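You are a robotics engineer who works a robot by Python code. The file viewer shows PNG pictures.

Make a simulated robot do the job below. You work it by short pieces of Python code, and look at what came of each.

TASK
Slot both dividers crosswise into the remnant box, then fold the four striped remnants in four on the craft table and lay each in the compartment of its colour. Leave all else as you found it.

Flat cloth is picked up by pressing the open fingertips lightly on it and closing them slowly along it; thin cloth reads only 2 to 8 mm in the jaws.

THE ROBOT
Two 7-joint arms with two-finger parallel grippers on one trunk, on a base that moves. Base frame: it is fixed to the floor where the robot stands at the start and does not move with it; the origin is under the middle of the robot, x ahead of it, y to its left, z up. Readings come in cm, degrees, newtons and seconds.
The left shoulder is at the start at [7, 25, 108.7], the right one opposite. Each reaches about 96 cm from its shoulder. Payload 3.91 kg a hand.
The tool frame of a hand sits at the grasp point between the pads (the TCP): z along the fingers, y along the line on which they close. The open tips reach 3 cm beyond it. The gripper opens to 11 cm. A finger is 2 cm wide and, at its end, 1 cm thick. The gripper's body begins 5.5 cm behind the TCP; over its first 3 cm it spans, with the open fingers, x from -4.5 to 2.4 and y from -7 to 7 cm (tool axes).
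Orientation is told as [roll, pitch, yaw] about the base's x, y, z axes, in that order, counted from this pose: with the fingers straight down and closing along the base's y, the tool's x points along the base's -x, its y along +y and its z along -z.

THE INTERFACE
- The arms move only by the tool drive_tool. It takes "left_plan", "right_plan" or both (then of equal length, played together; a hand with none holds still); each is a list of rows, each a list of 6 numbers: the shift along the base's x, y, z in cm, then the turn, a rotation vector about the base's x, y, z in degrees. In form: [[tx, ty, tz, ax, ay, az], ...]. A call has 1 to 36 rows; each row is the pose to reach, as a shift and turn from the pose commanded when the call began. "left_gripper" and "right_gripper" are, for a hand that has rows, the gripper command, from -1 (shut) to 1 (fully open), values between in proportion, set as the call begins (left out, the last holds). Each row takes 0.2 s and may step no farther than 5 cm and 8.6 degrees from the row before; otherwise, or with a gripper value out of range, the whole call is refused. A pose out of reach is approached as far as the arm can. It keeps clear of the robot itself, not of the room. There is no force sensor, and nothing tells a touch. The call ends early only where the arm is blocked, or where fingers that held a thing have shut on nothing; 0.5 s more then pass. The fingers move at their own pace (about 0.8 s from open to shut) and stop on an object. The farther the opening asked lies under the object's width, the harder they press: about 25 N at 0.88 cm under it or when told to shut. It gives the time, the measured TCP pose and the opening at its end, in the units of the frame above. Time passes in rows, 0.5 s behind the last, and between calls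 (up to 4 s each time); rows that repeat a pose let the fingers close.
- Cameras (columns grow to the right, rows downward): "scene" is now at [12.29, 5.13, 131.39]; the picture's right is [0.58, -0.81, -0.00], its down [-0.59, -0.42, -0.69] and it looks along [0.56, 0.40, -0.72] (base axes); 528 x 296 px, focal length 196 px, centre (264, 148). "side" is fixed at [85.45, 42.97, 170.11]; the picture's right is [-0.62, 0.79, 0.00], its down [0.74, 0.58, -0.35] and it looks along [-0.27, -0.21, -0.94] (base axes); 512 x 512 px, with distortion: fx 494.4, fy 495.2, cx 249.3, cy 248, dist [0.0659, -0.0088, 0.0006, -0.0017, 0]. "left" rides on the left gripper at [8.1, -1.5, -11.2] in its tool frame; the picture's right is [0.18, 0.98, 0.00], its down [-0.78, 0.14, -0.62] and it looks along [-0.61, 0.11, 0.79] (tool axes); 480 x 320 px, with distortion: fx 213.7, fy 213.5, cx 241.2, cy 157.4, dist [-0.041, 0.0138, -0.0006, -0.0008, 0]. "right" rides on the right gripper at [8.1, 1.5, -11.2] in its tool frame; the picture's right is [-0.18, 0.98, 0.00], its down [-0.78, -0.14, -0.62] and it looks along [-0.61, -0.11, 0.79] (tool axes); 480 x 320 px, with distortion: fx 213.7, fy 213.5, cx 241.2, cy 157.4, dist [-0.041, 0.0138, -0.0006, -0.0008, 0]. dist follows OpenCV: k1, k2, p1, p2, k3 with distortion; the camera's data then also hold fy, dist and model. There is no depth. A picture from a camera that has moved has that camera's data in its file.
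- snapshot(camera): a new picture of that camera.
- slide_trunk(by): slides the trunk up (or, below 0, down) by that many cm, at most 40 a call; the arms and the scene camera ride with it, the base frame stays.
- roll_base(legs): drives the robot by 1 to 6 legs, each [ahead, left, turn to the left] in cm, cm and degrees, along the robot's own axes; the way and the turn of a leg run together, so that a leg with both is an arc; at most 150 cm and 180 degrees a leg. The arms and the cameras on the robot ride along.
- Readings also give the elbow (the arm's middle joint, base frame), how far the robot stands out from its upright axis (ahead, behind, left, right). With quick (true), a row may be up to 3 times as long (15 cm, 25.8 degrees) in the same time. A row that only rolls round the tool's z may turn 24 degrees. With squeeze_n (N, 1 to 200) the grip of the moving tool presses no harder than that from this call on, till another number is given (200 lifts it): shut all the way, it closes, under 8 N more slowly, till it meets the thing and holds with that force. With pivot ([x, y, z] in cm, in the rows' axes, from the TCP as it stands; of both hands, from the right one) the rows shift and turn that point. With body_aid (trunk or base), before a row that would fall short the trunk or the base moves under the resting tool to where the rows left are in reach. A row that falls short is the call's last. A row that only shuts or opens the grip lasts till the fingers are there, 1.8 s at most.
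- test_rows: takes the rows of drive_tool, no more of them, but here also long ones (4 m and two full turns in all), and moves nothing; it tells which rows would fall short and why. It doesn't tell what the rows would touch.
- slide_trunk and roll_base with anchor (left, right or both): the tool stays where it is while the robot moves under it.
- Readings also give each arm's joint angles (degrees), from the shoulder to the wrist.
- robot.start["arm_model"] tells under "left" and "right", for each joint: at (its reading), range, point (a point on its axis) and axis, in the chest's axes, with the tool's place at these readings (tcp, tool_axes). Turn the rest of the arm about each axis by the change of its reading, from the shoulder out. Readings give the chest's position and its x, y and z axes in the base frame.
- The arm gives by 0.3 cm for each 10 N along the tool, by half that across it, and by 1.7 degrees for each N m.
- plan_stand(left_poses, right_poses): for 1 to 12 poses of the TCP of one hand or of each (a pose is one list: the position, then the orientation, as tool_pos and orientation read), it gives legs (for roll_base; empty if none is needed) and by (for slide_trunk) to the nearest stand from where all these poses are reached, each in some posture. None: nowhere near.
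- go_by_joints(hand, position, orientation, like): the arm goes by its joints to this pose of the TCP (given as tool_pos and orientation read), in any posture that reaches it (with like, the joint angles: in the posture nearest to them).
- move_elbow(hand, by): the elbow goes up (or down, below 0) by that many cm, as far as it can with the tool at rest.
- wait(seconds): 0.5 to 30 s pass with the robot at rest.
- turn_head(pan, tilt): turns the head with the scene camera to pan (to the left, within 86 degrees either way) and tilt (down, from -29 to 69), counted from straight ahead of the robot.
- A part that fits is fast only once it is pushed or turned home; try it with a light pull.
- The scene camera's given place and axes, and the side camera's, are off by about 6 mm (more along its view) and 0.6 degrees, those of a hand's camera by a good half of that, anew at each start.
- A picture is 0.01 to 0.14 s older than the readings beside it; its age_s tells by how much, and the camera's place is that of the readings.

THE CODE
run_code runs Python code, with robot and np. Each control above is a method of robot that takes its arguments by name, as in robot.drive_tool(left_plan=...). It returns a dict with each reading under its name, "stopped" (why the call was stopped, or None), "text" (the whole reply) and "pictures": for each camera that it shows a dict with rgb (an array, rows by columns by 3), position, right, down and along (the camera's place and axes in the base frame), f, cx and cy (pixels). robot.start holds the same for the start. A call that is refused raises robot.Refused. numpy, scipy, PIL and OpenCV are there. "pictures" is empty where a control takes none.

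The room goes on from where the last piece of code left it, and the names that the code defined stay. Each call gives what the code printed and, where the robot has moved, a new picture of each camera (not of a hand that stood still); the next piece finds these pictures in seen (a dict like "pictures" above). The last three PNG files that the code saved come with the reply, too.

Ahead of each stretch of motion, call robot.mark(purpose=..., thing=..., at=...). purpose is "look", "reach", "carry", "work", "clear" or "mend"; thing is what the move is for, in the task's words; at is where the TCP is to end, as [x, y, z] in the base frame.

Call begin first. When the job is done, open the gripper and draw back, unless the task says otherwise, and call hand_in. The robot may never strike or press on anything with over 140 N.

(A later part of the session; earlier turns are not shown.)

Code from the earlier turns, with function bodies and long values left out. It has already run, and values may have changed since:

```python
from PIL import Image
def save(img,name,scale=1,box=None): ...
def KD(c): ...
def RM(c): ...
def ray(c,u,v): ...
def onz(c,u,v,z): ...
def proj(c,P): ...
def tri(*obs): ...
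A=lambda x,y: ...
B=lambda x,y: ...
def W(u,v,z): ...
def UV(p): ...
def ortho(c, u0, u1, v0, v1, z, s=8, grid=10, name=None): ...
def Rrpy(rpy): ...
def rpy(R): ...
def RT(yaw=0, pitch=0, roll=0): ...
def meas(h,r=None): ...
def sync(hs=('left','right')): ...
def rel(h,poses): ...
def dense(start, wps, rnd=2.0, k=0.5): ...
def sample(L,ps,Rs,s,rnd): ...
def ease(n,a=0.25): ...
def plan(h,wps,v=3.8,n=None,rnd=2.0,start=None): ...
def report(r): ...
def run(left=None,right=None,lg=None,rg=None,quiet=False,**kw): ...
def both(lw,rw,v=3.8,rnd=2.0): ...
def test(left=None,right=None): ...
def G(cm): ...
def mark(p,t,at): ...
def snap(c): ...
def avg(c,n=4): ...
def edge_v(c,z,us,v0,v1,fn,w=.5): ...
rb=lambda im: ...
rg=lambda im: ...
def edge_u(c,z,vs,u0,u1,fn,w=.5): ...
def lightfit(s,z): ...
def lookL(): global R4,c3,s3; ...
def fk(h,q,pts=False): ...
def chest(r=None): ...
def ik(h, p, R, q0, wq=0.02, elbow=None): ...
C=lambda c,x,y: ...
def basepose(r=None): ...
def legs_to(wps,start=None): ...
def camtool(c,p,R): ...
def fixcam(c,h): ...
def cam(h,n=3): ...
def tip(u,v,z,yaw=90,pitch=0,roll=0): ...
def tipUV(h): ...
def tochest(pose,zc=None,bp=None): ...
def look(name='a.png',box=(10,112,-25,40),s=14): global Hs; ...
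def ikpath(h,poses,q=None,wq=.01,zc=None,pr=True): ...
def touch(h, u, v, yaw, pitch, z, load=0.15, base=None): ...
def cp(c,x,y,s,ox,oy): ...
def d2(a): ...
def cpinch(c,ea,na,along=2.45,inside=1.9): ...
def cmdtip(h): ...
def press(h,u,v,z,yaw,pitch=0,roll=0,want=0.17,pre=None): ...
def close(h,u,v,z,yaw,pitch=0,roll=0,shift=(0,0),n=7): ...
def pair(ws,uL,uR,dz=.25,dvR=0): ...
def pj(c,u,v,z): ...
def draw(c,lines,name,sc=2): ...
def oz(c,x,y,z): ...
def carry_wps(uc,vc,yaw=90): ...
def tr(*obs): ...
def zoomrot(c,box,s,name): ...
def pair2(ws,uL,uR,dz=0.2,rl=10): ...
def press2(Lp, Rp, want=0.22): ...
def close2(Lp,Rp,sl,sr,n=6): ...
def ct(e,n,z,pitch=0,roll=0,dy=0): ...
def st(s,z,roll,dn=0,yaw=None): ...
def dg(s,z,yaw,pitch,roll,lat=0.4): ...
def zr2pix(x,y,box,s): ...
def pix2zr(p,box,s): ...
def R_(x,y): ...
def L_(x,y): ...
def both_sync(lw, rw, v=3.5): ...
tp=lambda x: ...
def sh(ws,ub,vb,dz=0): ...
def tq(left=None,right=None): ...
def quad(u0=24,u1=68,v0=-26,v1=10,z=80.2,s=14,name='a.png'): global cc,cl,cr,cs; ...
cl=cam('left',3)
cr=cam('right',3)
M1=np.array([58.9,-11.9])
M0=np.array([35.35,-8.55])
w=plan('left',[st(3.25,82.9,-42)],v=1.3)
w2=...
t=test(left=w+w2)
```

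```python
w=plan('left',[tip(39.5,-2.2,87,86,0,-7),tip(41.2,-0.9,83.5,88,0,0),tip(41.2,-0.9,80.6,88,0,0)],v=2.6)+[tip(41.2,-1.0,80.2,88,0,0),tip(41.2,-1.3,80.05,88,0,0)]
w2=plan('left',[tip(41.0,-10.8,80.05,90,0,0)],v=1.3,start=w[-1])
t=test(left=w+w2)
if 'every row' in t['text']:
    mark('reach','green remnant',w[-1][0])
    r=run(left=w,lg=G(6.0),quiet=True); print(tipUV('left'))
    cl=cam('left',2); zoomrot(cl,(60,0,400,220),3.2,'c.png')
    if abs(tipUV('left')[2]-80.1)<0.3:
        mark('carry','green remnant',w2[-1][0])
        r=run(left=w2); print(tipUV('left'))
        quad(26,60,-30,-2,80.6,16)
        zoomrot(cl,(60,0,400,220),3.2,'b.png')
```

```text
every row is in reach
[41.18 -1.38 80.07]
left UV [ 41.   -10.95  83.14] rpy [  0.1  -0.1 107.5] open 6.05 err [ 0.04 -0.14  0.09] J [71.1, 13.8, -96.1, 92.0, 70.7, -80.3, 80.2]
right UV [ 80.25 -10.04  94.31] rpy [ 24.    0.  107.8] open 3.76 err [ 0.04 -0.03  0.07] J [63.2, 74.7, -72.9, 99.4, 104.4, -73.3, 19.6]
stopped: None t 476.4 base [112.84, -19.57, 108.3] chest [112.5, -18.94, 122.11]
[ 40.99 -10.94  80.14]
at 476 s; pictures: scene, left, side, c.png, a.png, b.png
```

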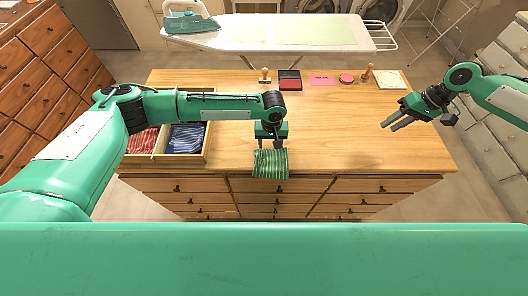

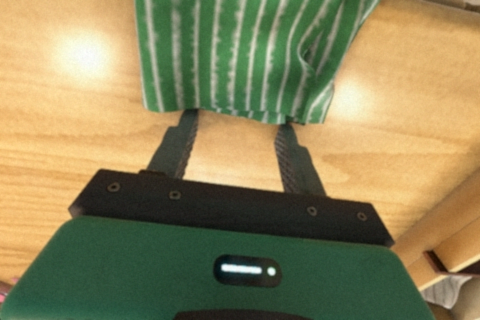

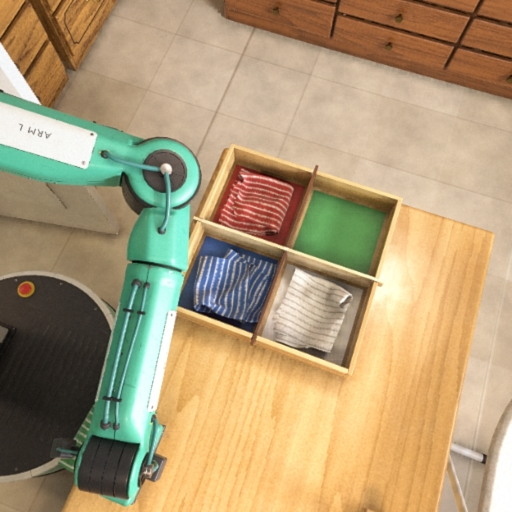

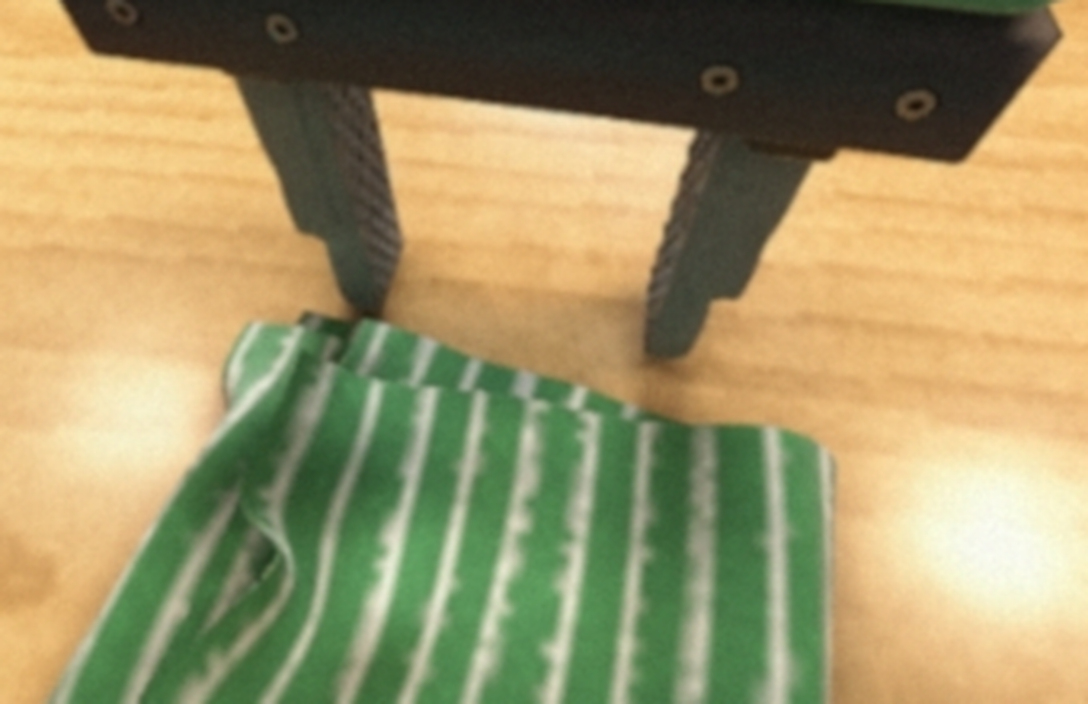

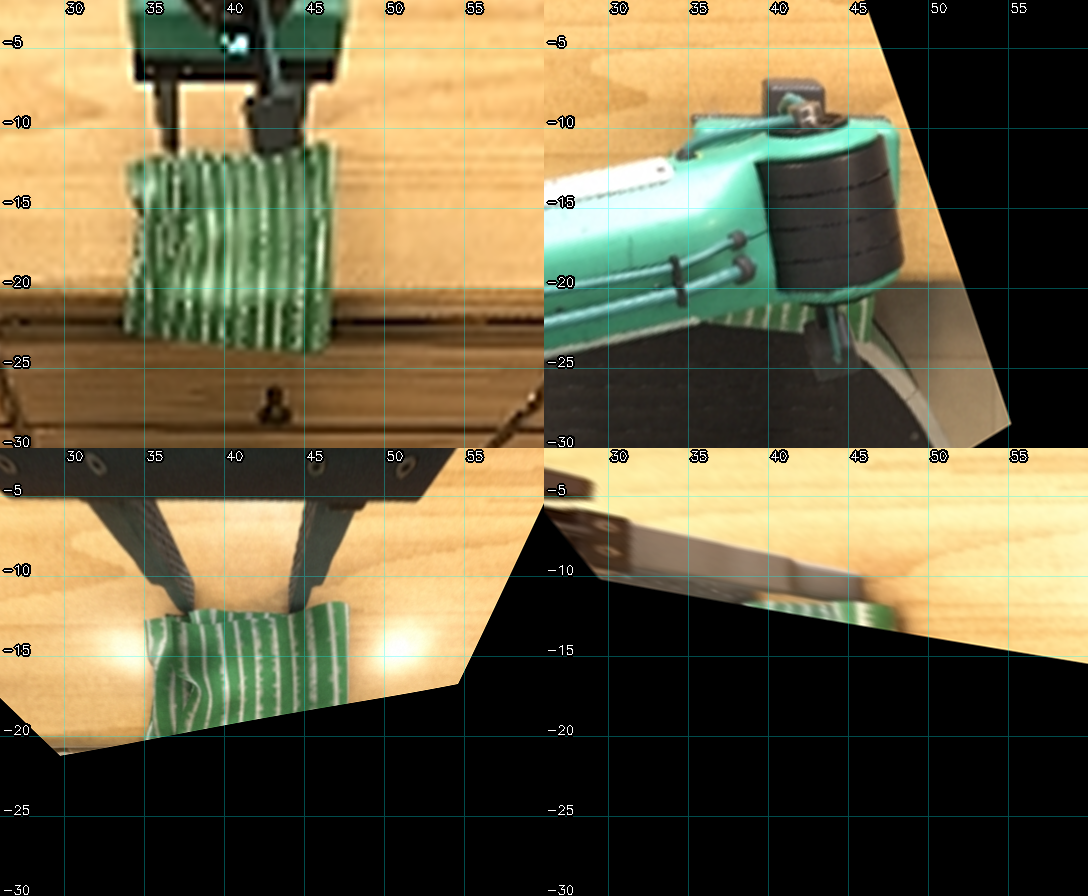

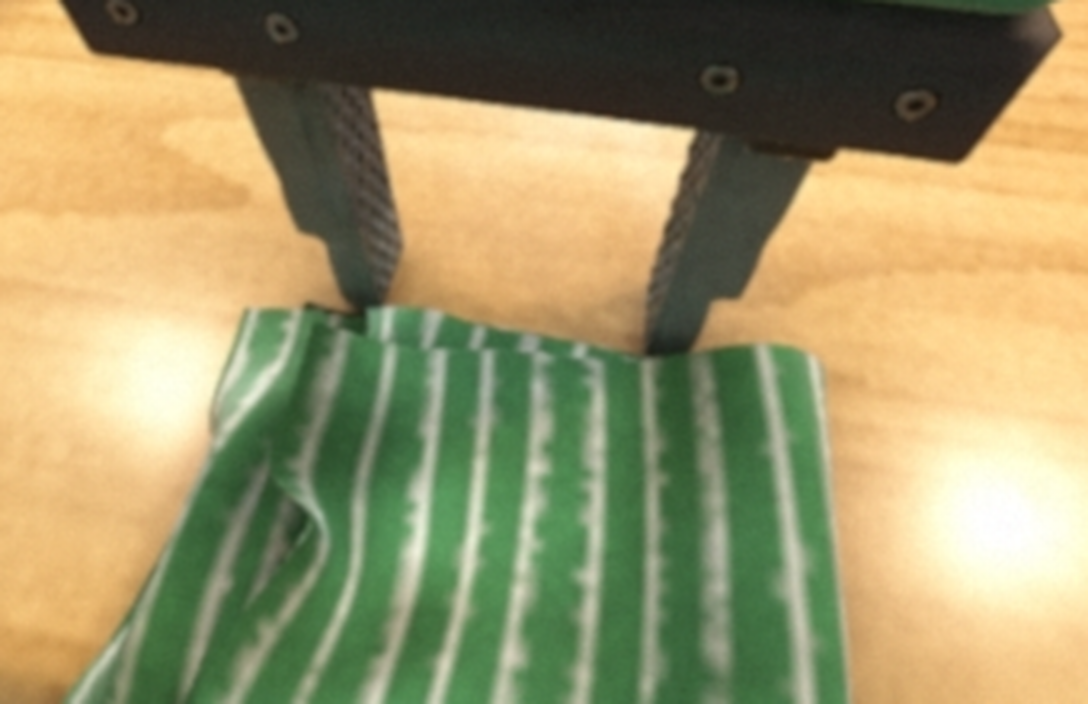

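```python
w=[tip(41.0,-11.4,80.1,90,0,0),tip(41.0,-11.3,80.7,90,0,0)]
w+=plan('left',[tip(41,-10.8,85.5,82,0,0),tip(39.8,-18.5,89,38,0,22),tip(39.8,-26,87.3,5,0,47),tip(40.5,-27,83.8,-4,0,58)],v=3.2,start=w[-1])
t=test(left=w+[tip(40.8,-21.2,80.3,-4,0,58)])
if 'every row' in t['text']:
    mark('reach','green remnant',tip(40.8,-21.2,80.3,-4,0,58)[0])
    r=run(left=w); print(tipUV('left'))
    cl=cam('left',3); cs=cam('side',2); cc=cam('scene',3)
    zoomrot(cl,(100,0,420,220),3.5,'b.png')
    a,b=[ortho(x,26,56,-34,-6,80.3,18,5) for x in (cc,cs)]
    Image.fromarray(np.hstack([a,b]).astype(np.uint8)).save('a.png')
```

```text
every row is in reach
left UV [ 40.3  -29.64  85.45] rpy [57.8  0.1 13.8] open 6.05 err [ 0.01 -0.1   0.06] J [81.4, -13.5, -138.3, 126.3, 24.1, -112.2, 61.6]
right UV [ 80.25 -10.05  94.28] rpy [ 24.    0.  107.8] open 3.76 err [ 0.04 -0.04  0.04] J [63.3, 74.6, -72.9, 99.4, 104.3, -73.3, 19.6]
stopped: None t 481.7 base [112.84, -19.57, 108.3] chest [112.58, -18.98, 122.07]
[ 40.47 -27.11  83.85]
at 482 s; pictures: scene, left, side, b.png, a.png
```

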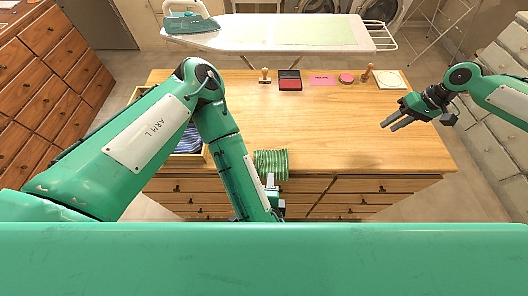

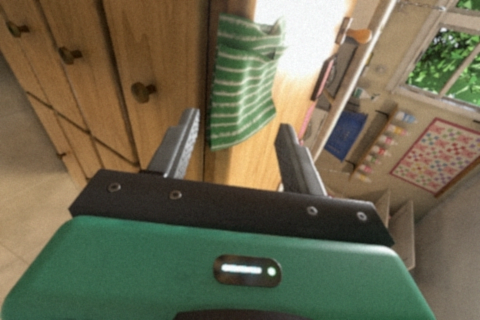

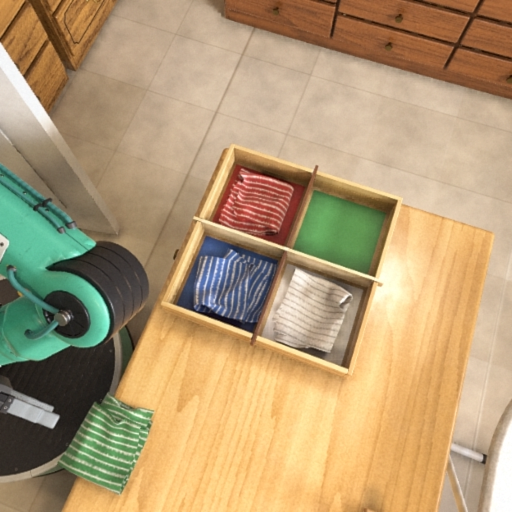

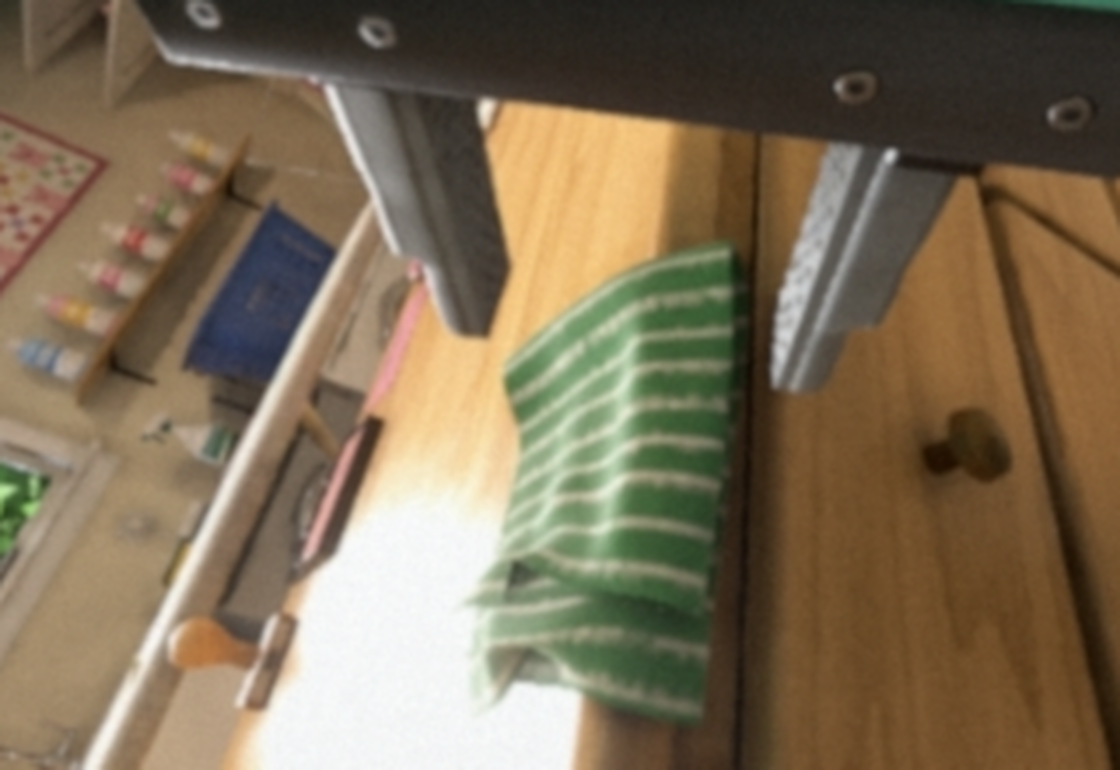

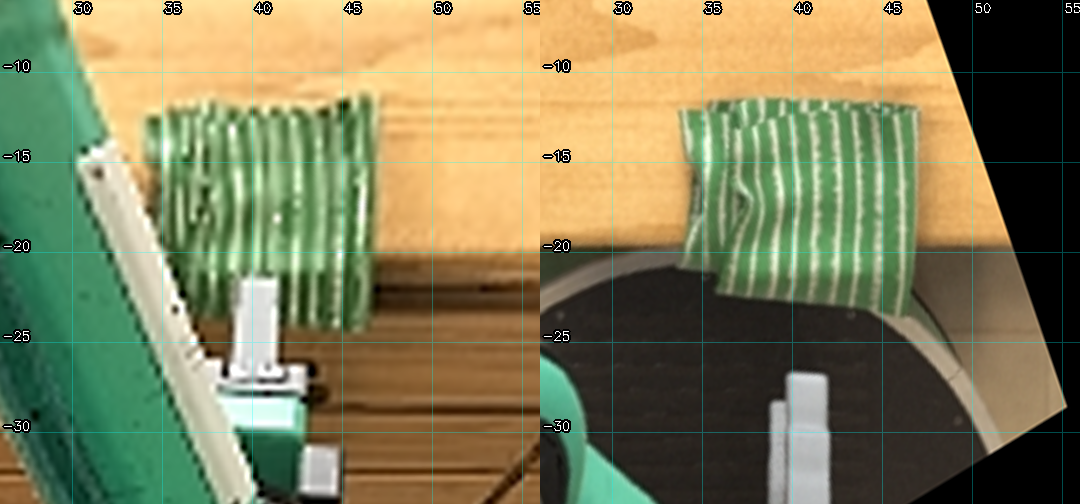

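```python
bL=(100,0,420,220)
def L_(x,y): return (cl,*zr2pix(x,y,bL,3.5))
def S_(u,v): return (cs,*pj(cs,u,v,80.3))
print('NR',tr(L_(730,243),S_(46.5,-23.6)))
print('NL top',tr(L_(712,612),S_(35.8,-22.3)))
print('NL bot',tr(L_(700,722),S_(33.7,-20.9)))
print('edge',oz(*L_(670,135),80.08).round(2),oz(*L_(660,250),80.08).round(2),oz(*L_(577,740),80.08).round(2))
print('cam',UV(cl['position']))
def onv(c,x,y,v):
    p0=oz(c,x,y,80.);p1=oz(c,x,y,70.); t=(v-p0[1])/(p1[1]-p0[1]); return (p0+t*(p1-p0)).round(2)
print('gap',onv(*L_(750,400),-20.0),'knob',onv(*L_(985,445),-22))
zoomrot(cl,(190,0,310,160),6,'b.png')
```

```text
NR (array([ 46.86, -24.06,  79.36]), [0.25, 0.25])
NL top (array([ 36.2 , -22.97,  78.3 ]), [0.31, 0.31])
NL bot (array([ 34.06, -21.73,  77.51]), [0.3, 0.3])
edge [ 55.12 -20.26  80.08] [ 48.42 -20.87  80.08] [ 33.53 -20.4   80.08]
cam [ 31.51 -39.27  90.33]
gap [ 44.78 -20.    75.03] knob [ 46.22 -22.    64.64]
at 482 s; pictures: b.png
```

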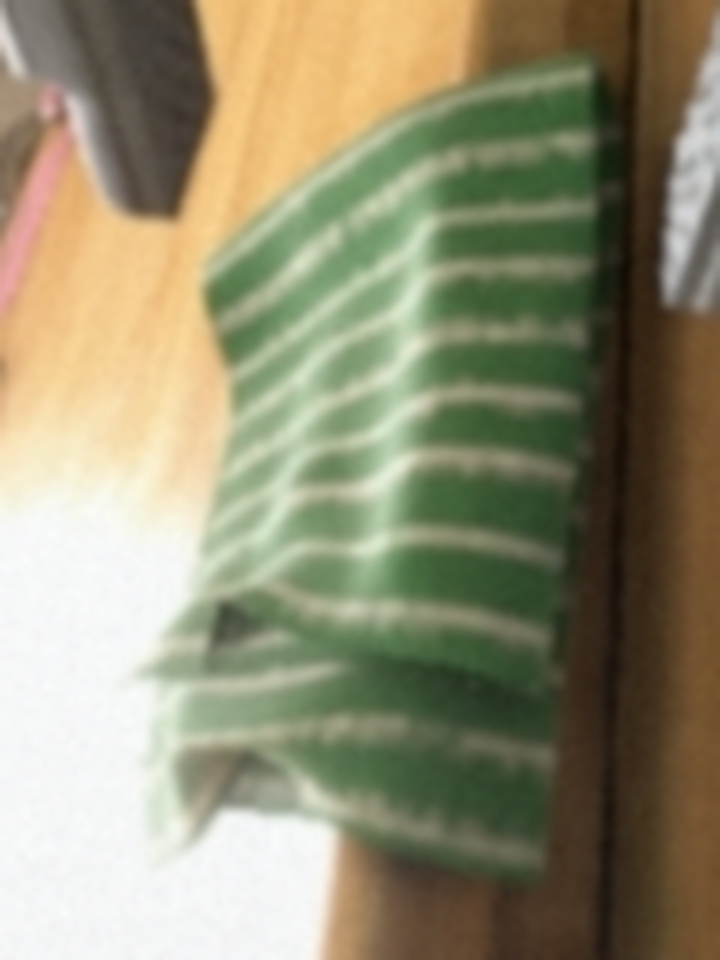

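```python
print([ (j['range']) for j in (robot.start['arm_model']['left']['joints'] if 'joints' in robot.start['arm_model']['left'] else [])], robot.start['arm_model']['left'].keys() if hasattr(robot.start['arm_model']['left'],'keys') else '')
for y,ro in [(-4,66),(-4,72),(-12,70),(-12,76),(-20,76),(-20,82),(-28,85)]:
    ws=[tip(40.8,-26,81.5,(y-4)/2,0,(ro+58)/2),tip(41,-24,79.8,y,0,ro),tip(41.3,-20.8,79.3,y,0,ro),tip(41.3,-21.2,80.3,y,0,ro)]
    print(y,ro,tq(left=ws)[:230])
```

```text
[] dict_keys(['at', 'range', 'point', 'axis', 'slides', 'tcp', 'tool_axes'])
-4 66 every row is in reach
-4 72 left hand would fall short: row 2 (row 2: joint 3, 6 at its end (1 is at the shoulder); short by 1.6 cm and 4.0 degrees; another posture of the arm reaches the last pose; with body_aid the robot looks for a place from which the ro
-12 70 every row is in reach
-12 76 left hand would fall short: row 2 (row 2: joint 3, 6 at its end (1 is at the shoulder); short by 2.6 cm and 10.0 degrees; another posture of the arm reaches the last pose; with body_aid the robot looks for a place from which the r
-20 76 every row is in reach
-20 82 left hand would fall short: row 1, 2 (row 1: joint 3, 6 at its end (1 is at the shoulder); short by 0.6 cm and 3.0 degrees; another posture of the arm reaches the last pose; with body_aid the robot looks for a place from which the
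-28 85 every row is in reach
at 482 s; pictures: scene, side
```

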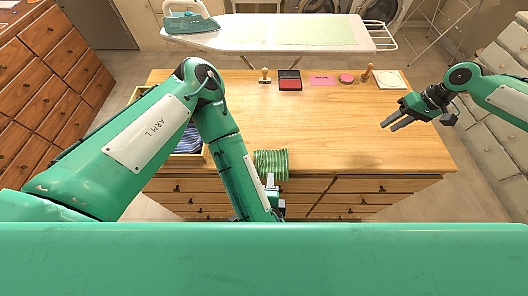

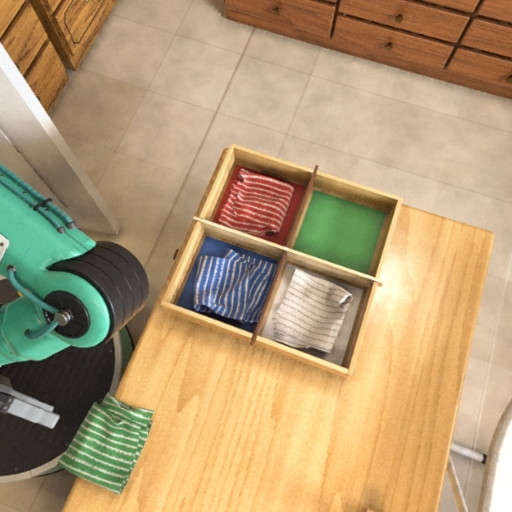

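```python
w=plan('left',[tip(40.7,-25.8,81.6,-10,0,66),tip(40.9,-23.8,80.1,-12,0,70),tip(41.6,-20.0,80.0,-12,0,70)],v=1.8)
t=test(left=w)
if 'every row' in t['text']:
    r=run(left=w,lg=G(7.0)); print(tipUV('left'))
    cl=cam('left',3); cs=cam('side',2); cc=cam('scene',3)
    zoomrot(cl,(140,0,340,190),5,'b.png')
    a,b=[ortho(x,26,56,-34,-6,80.3,18,5) for x in (cc,cs)]
    Image.fromarray(np.hstack([a,b]).astype(np.uint8)).save('a.png')
```

```text
every row is in reach
left UV [ 41.   -22.9   81.12] rpy [69.7  0.1  5.9] open 7.04 err [ 0.03 -0.14  0.09] J [72.0, -1.7, -139.9, 115.1, -6.0, -106.8, 43.8]
right UV [ 80.25 -10.04  94.33] rpy [ 24.    0.  107.8] open 3.76 err [ 0.04 -0.03  0.09] J [63.3, 74.7, -72.9, 99.4, 104.3, -73.3, 19.6]
stopped: None t 483.6 base [112.85, -19.57, 108.3] chest [112.54, -18.98, 122.08]
[ 41.58 -20.15  80.08]
at 484 s; pictures: scene, left, side, b.png, a.png
```

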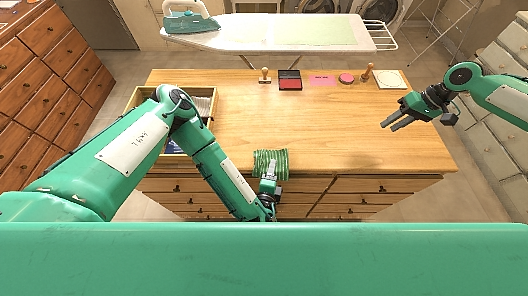

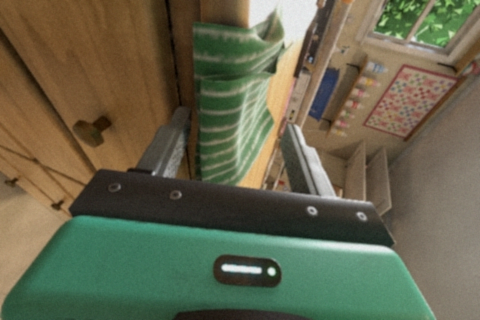

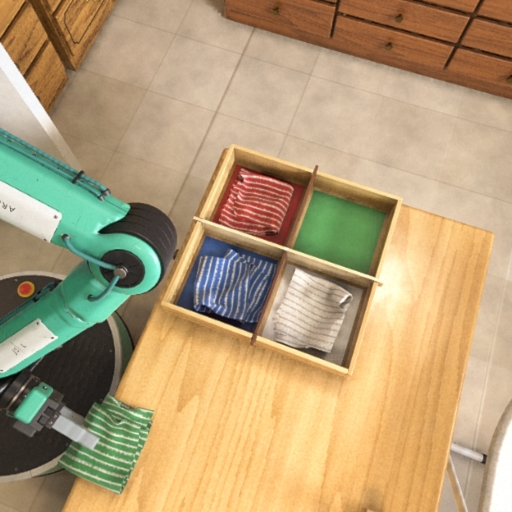

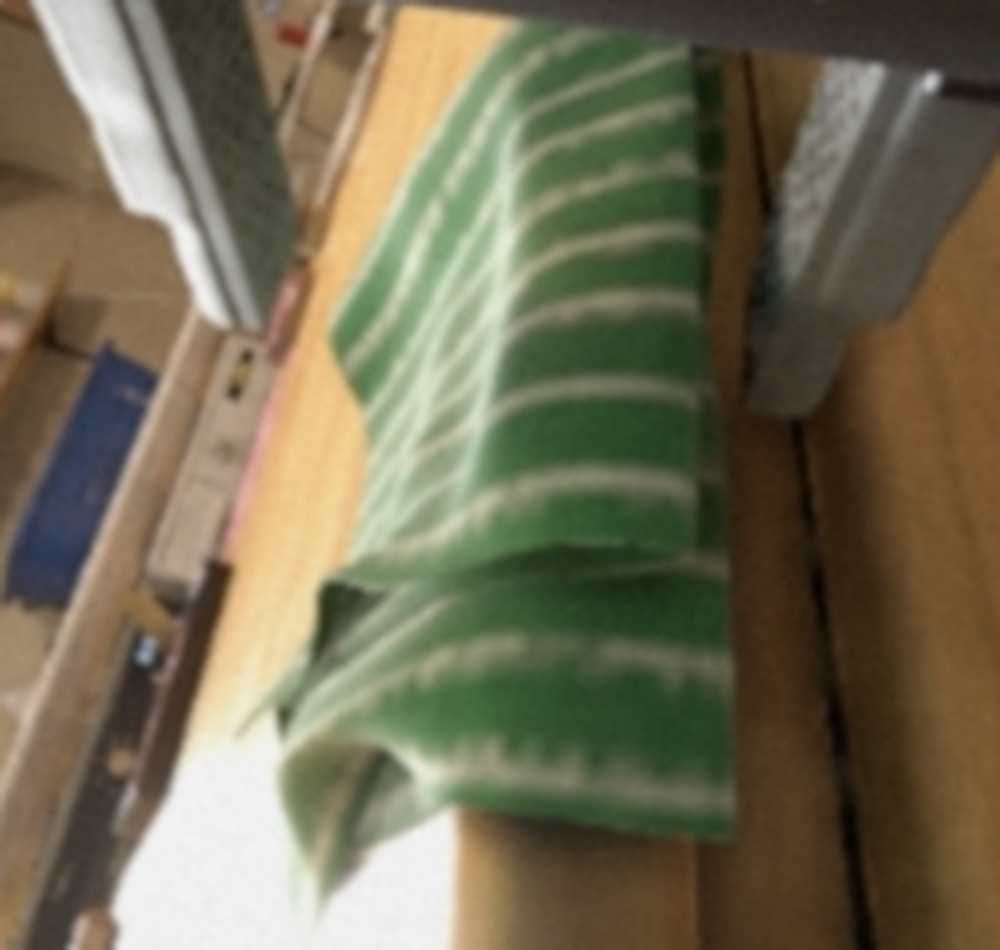

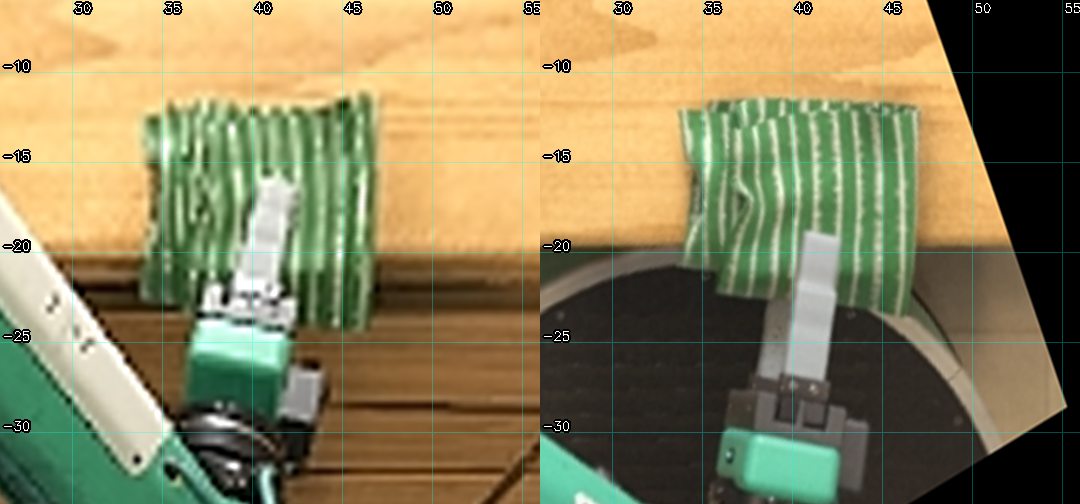

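```python
mark('work','green remnant',tip(41.65,-19.8,82.4,-12,0,70)[0])
w=[tip(41.65,-19.8,z,-12,0,70) for z in (80.3,80.9,81.6,82.2,82.6)]
t=test(left=w)
if 'every row' in t['text']:
    r=run(left=w); print(tipUV('left'))
    cl=cam('left',3); cs=cam('side',2); cc=cam('scene',3)
    zoomrot(cl,(140,0,340,190),5,'b.png')
    a,b=[ortho(x,26,56,-34,-6,80.3,18,5) for x in (cc,cs)]
    Image.fromarray(np.hstack([a,b]).astype(np.uint8)).save('a.png')
```

```text
every row is in reach
left UV [ 41.04 -22.72  83.67] rpy [69.6  0.1  5.8] open 7.04 err [ 0.03 -0.17  0.04] J [69.3, 4.3, -132.7, 118.6, -11.1, -106.7, 34.1]
right UV [ 80.23 -10.05  94.31] rpy [ 24.    0.  107.8] open 3.76 err [ 0.02 -0.04  0.07] J [63.3, 74.7, -72.8, 99.4, 104.4, -73.4, 19.6]
stopped: None t 485.0 base [112.84, -19.57, 108.3] chest [112.51, -19.0, 121.98]
[ 41.62 -19.97  82.62]
at 485 s; pictures: scene, left, side, b.png, a.png
```

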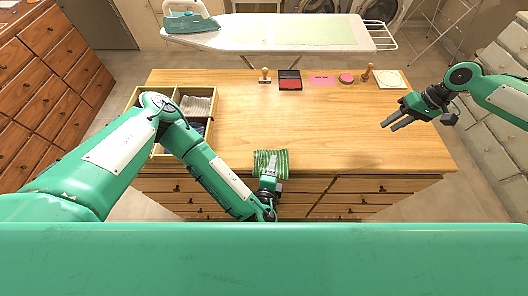

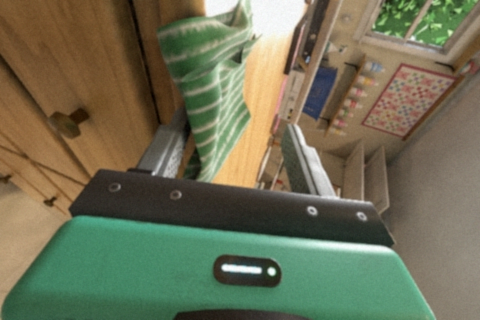

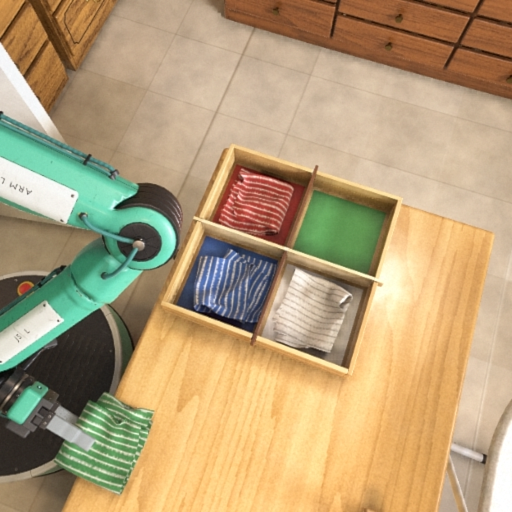

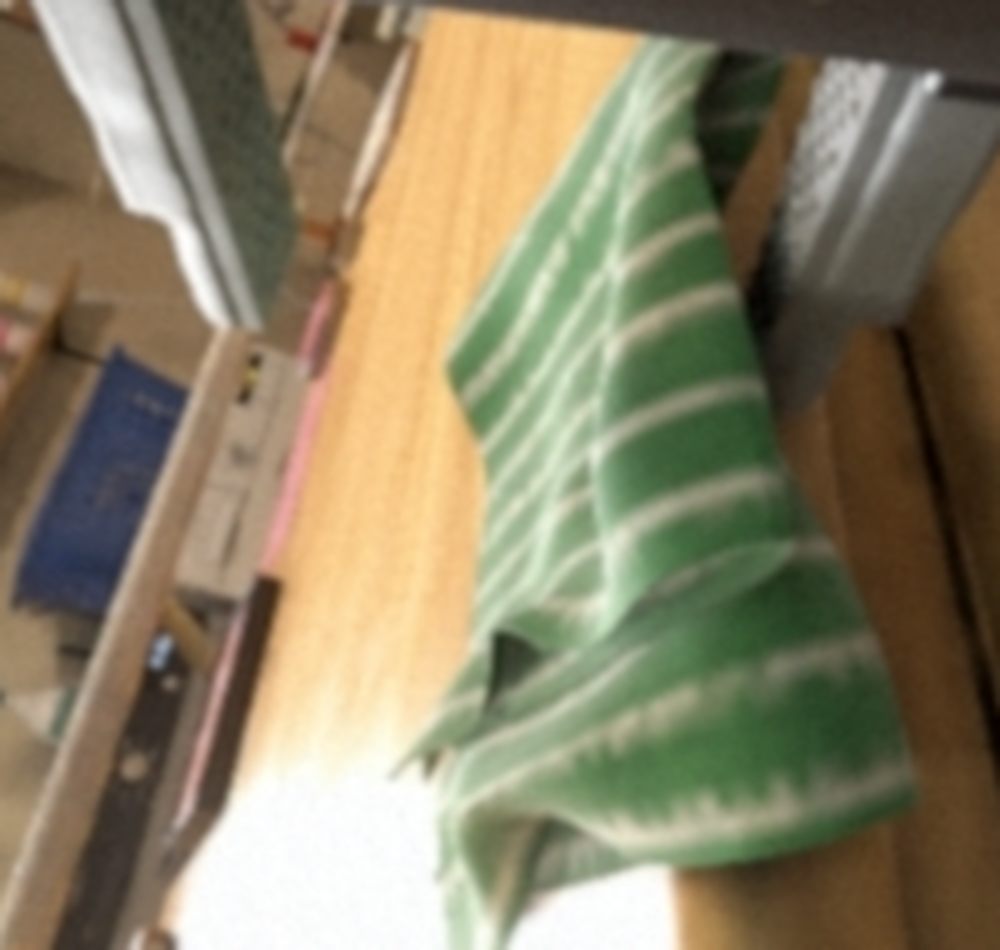

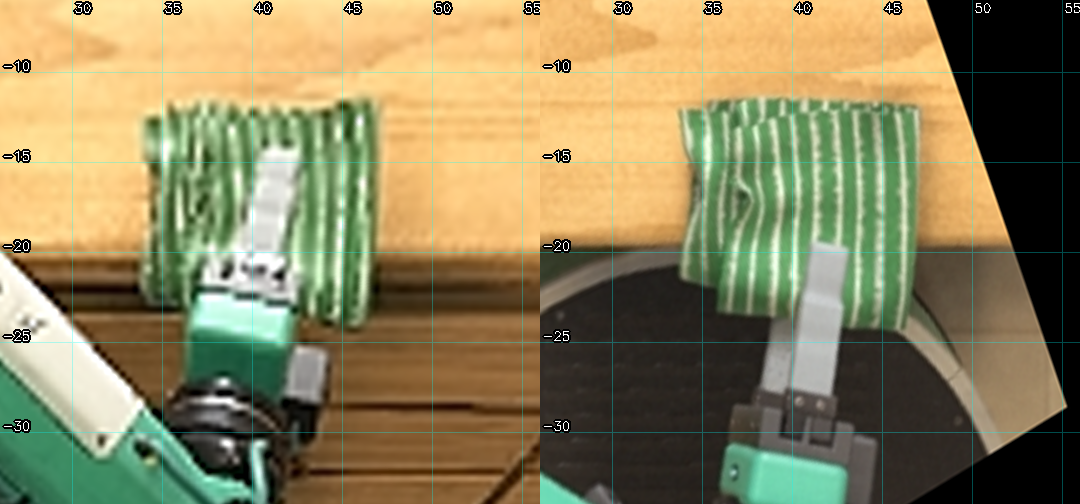

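```python
w=[tip(41.65-0.2*f,-19.8-1.0*f,82.6-0.7*f,-12,0,70) for f in (.35,.7,1,1,1)]
r=run(left=w,lg=-1,squeeze_n=25); print(tipUV('left'))
cl=cam('left',3); cs=cam('side',2); cc=cam('scene',3)
zoomrot(cl,(140,0,340,190),5,'b.png')
a,b=[ortho(x,26,56,-34,-6,80.3,18,5) for x in (cc,cs)]
Image.fromarray(np.hstack([a,b]).astype(np.uint8)).save('a.png')
```

```text
left UV [ 40.89 -23.68  83.01] rpy [69.8  0.2  5.8] open 1.17 err [ 0.06 -0.11  0.08] J [64.5, 6.9, -130.3, 118.1, -16.3, -106.6, 29.4]
right UV [ 80.26 -10.06  94.29] rpy [ 24.    0.  107.8] open 3.76 err [ 0.05 -0.04  0.05] J [63.2, 74.6, -72.9, 99.3, 104.3, -73.2, 19.5]
stopped: None t 486.1 base [112.84, -19.57, 108.3] chest [112.53, -18.99, 122.16]
[ 41.47 -20.93  81.97]
at 486 s; pictures: scene, left, side, b.png, a.png
```

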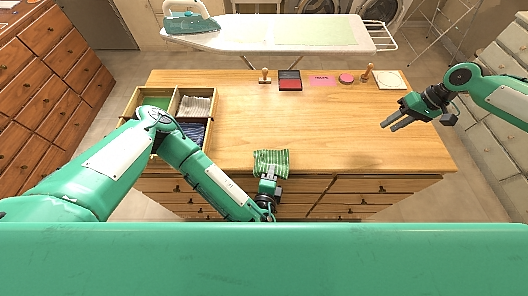

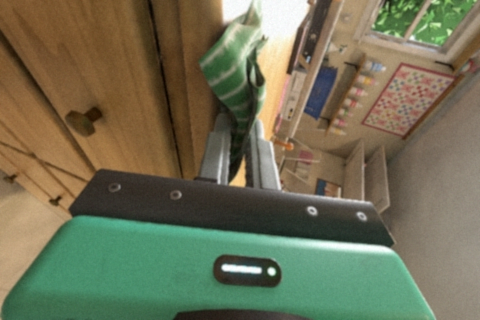

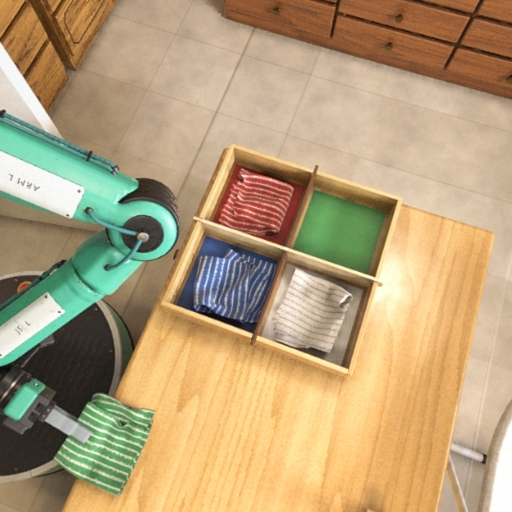

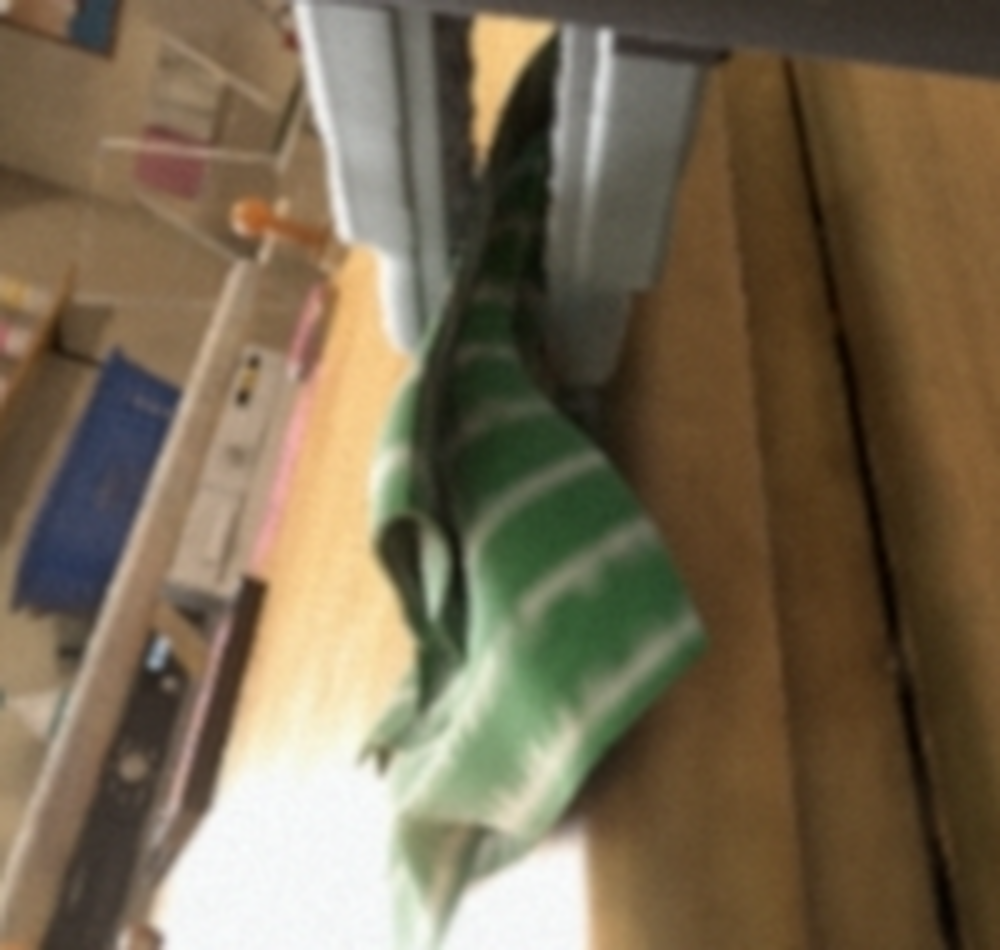

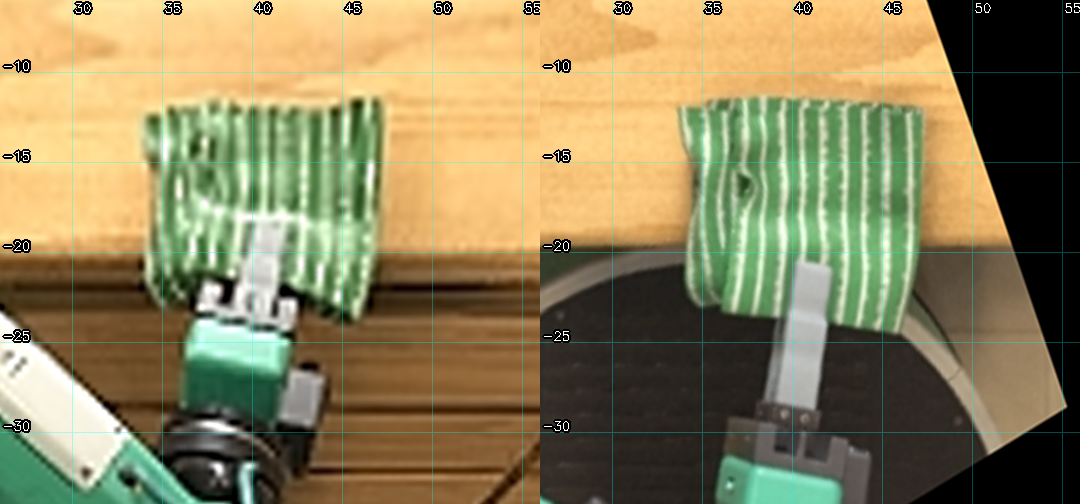

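```python
s=robot.snapshot(camera='left'); print(s.get('left_opening'))
cl=cam('left',8)
im=cl['rgb'].astype(np.float32)/255; im=(im**0.6*255).astype(np.uint8)
c2=dict(cl); c2['rgb']=im
zoomrot(c2,(190,40,290,190),7,'b.png')
```

```text
None
at 486 s; pictures: b.png
```

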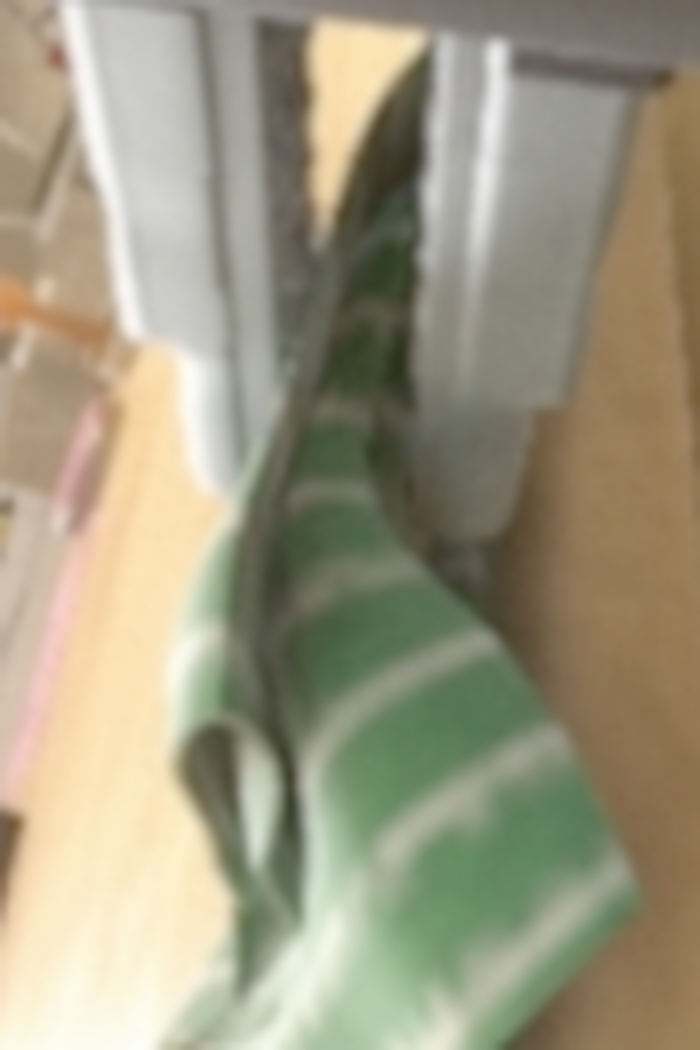

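```python
w=plan('left',[tip(41,-19,85.5,-11,0,62),tip(38.5,-15,91.5,-10,0,50),tip(34,-11,96,-9,0,42)],v=2.6)
ug=-7.2
rest=[tip(24,-4,99,-8,0,38),tip(5,6,99,-8,0,36),tip(ug,11,97,-8,0,35),tip(ug,11,90.5,-8,0,35),tip(ug,8.3,87.3,-8,0,33),tip(ug,6,84.4,-8,0,28),tip(ug,5.0,82.6,-8,0,25)]
t=test(left=w+rest)
if 'every row' in t['text']:
    mark('carry','green remnant',rest[-1][0])
    r=run(left=w); print(tipUV('left'))
    cl=cam('left',3); cs=cam('side',2); cc=cam('scene',3)
    zoomrot(cl,(120,0,360,190),4.5,'b.png')
    p=pj(cc,34,-9,92).astype(int); save(cc['rgb'],'a.png',9,(p[0]-50,p[1]-45,p[0]+50,p[1]+45))
    p=pj(cs,34,-8,92).astype(int); save(cs['rgb'],'c.png',5,(max(0,p[0]-90),p[1]-90,p[0]+90,min(512,p[1]+90)))
```

```text
every row is in reach
left UV [ 33.71 -13.12  98.31] rpy [41.9  0.   8.7] open 1.17 err [ 0.07 -0.13  0.08] J [82.4, 29.1, -100.1, 129.2, 33.9, -86.6, 5.8]
right UV [ 80.25 -10.07  94.29] rpy [ 24.    0.  107.8] open 3.76 err [ 0.05 -0.05  0.05] J [63.1, 74.7, -73.0, 99.3, 104.4, -73.1, 19.4]
stopped: None t 488.5 base [112.85, -19.57, 108.3] chest [112.46, -19.0, 122.21]
[ 34.03 -11.15  96.08]
at 489 s; pictures: scene, left, side, b.png, a.png, c.png
```

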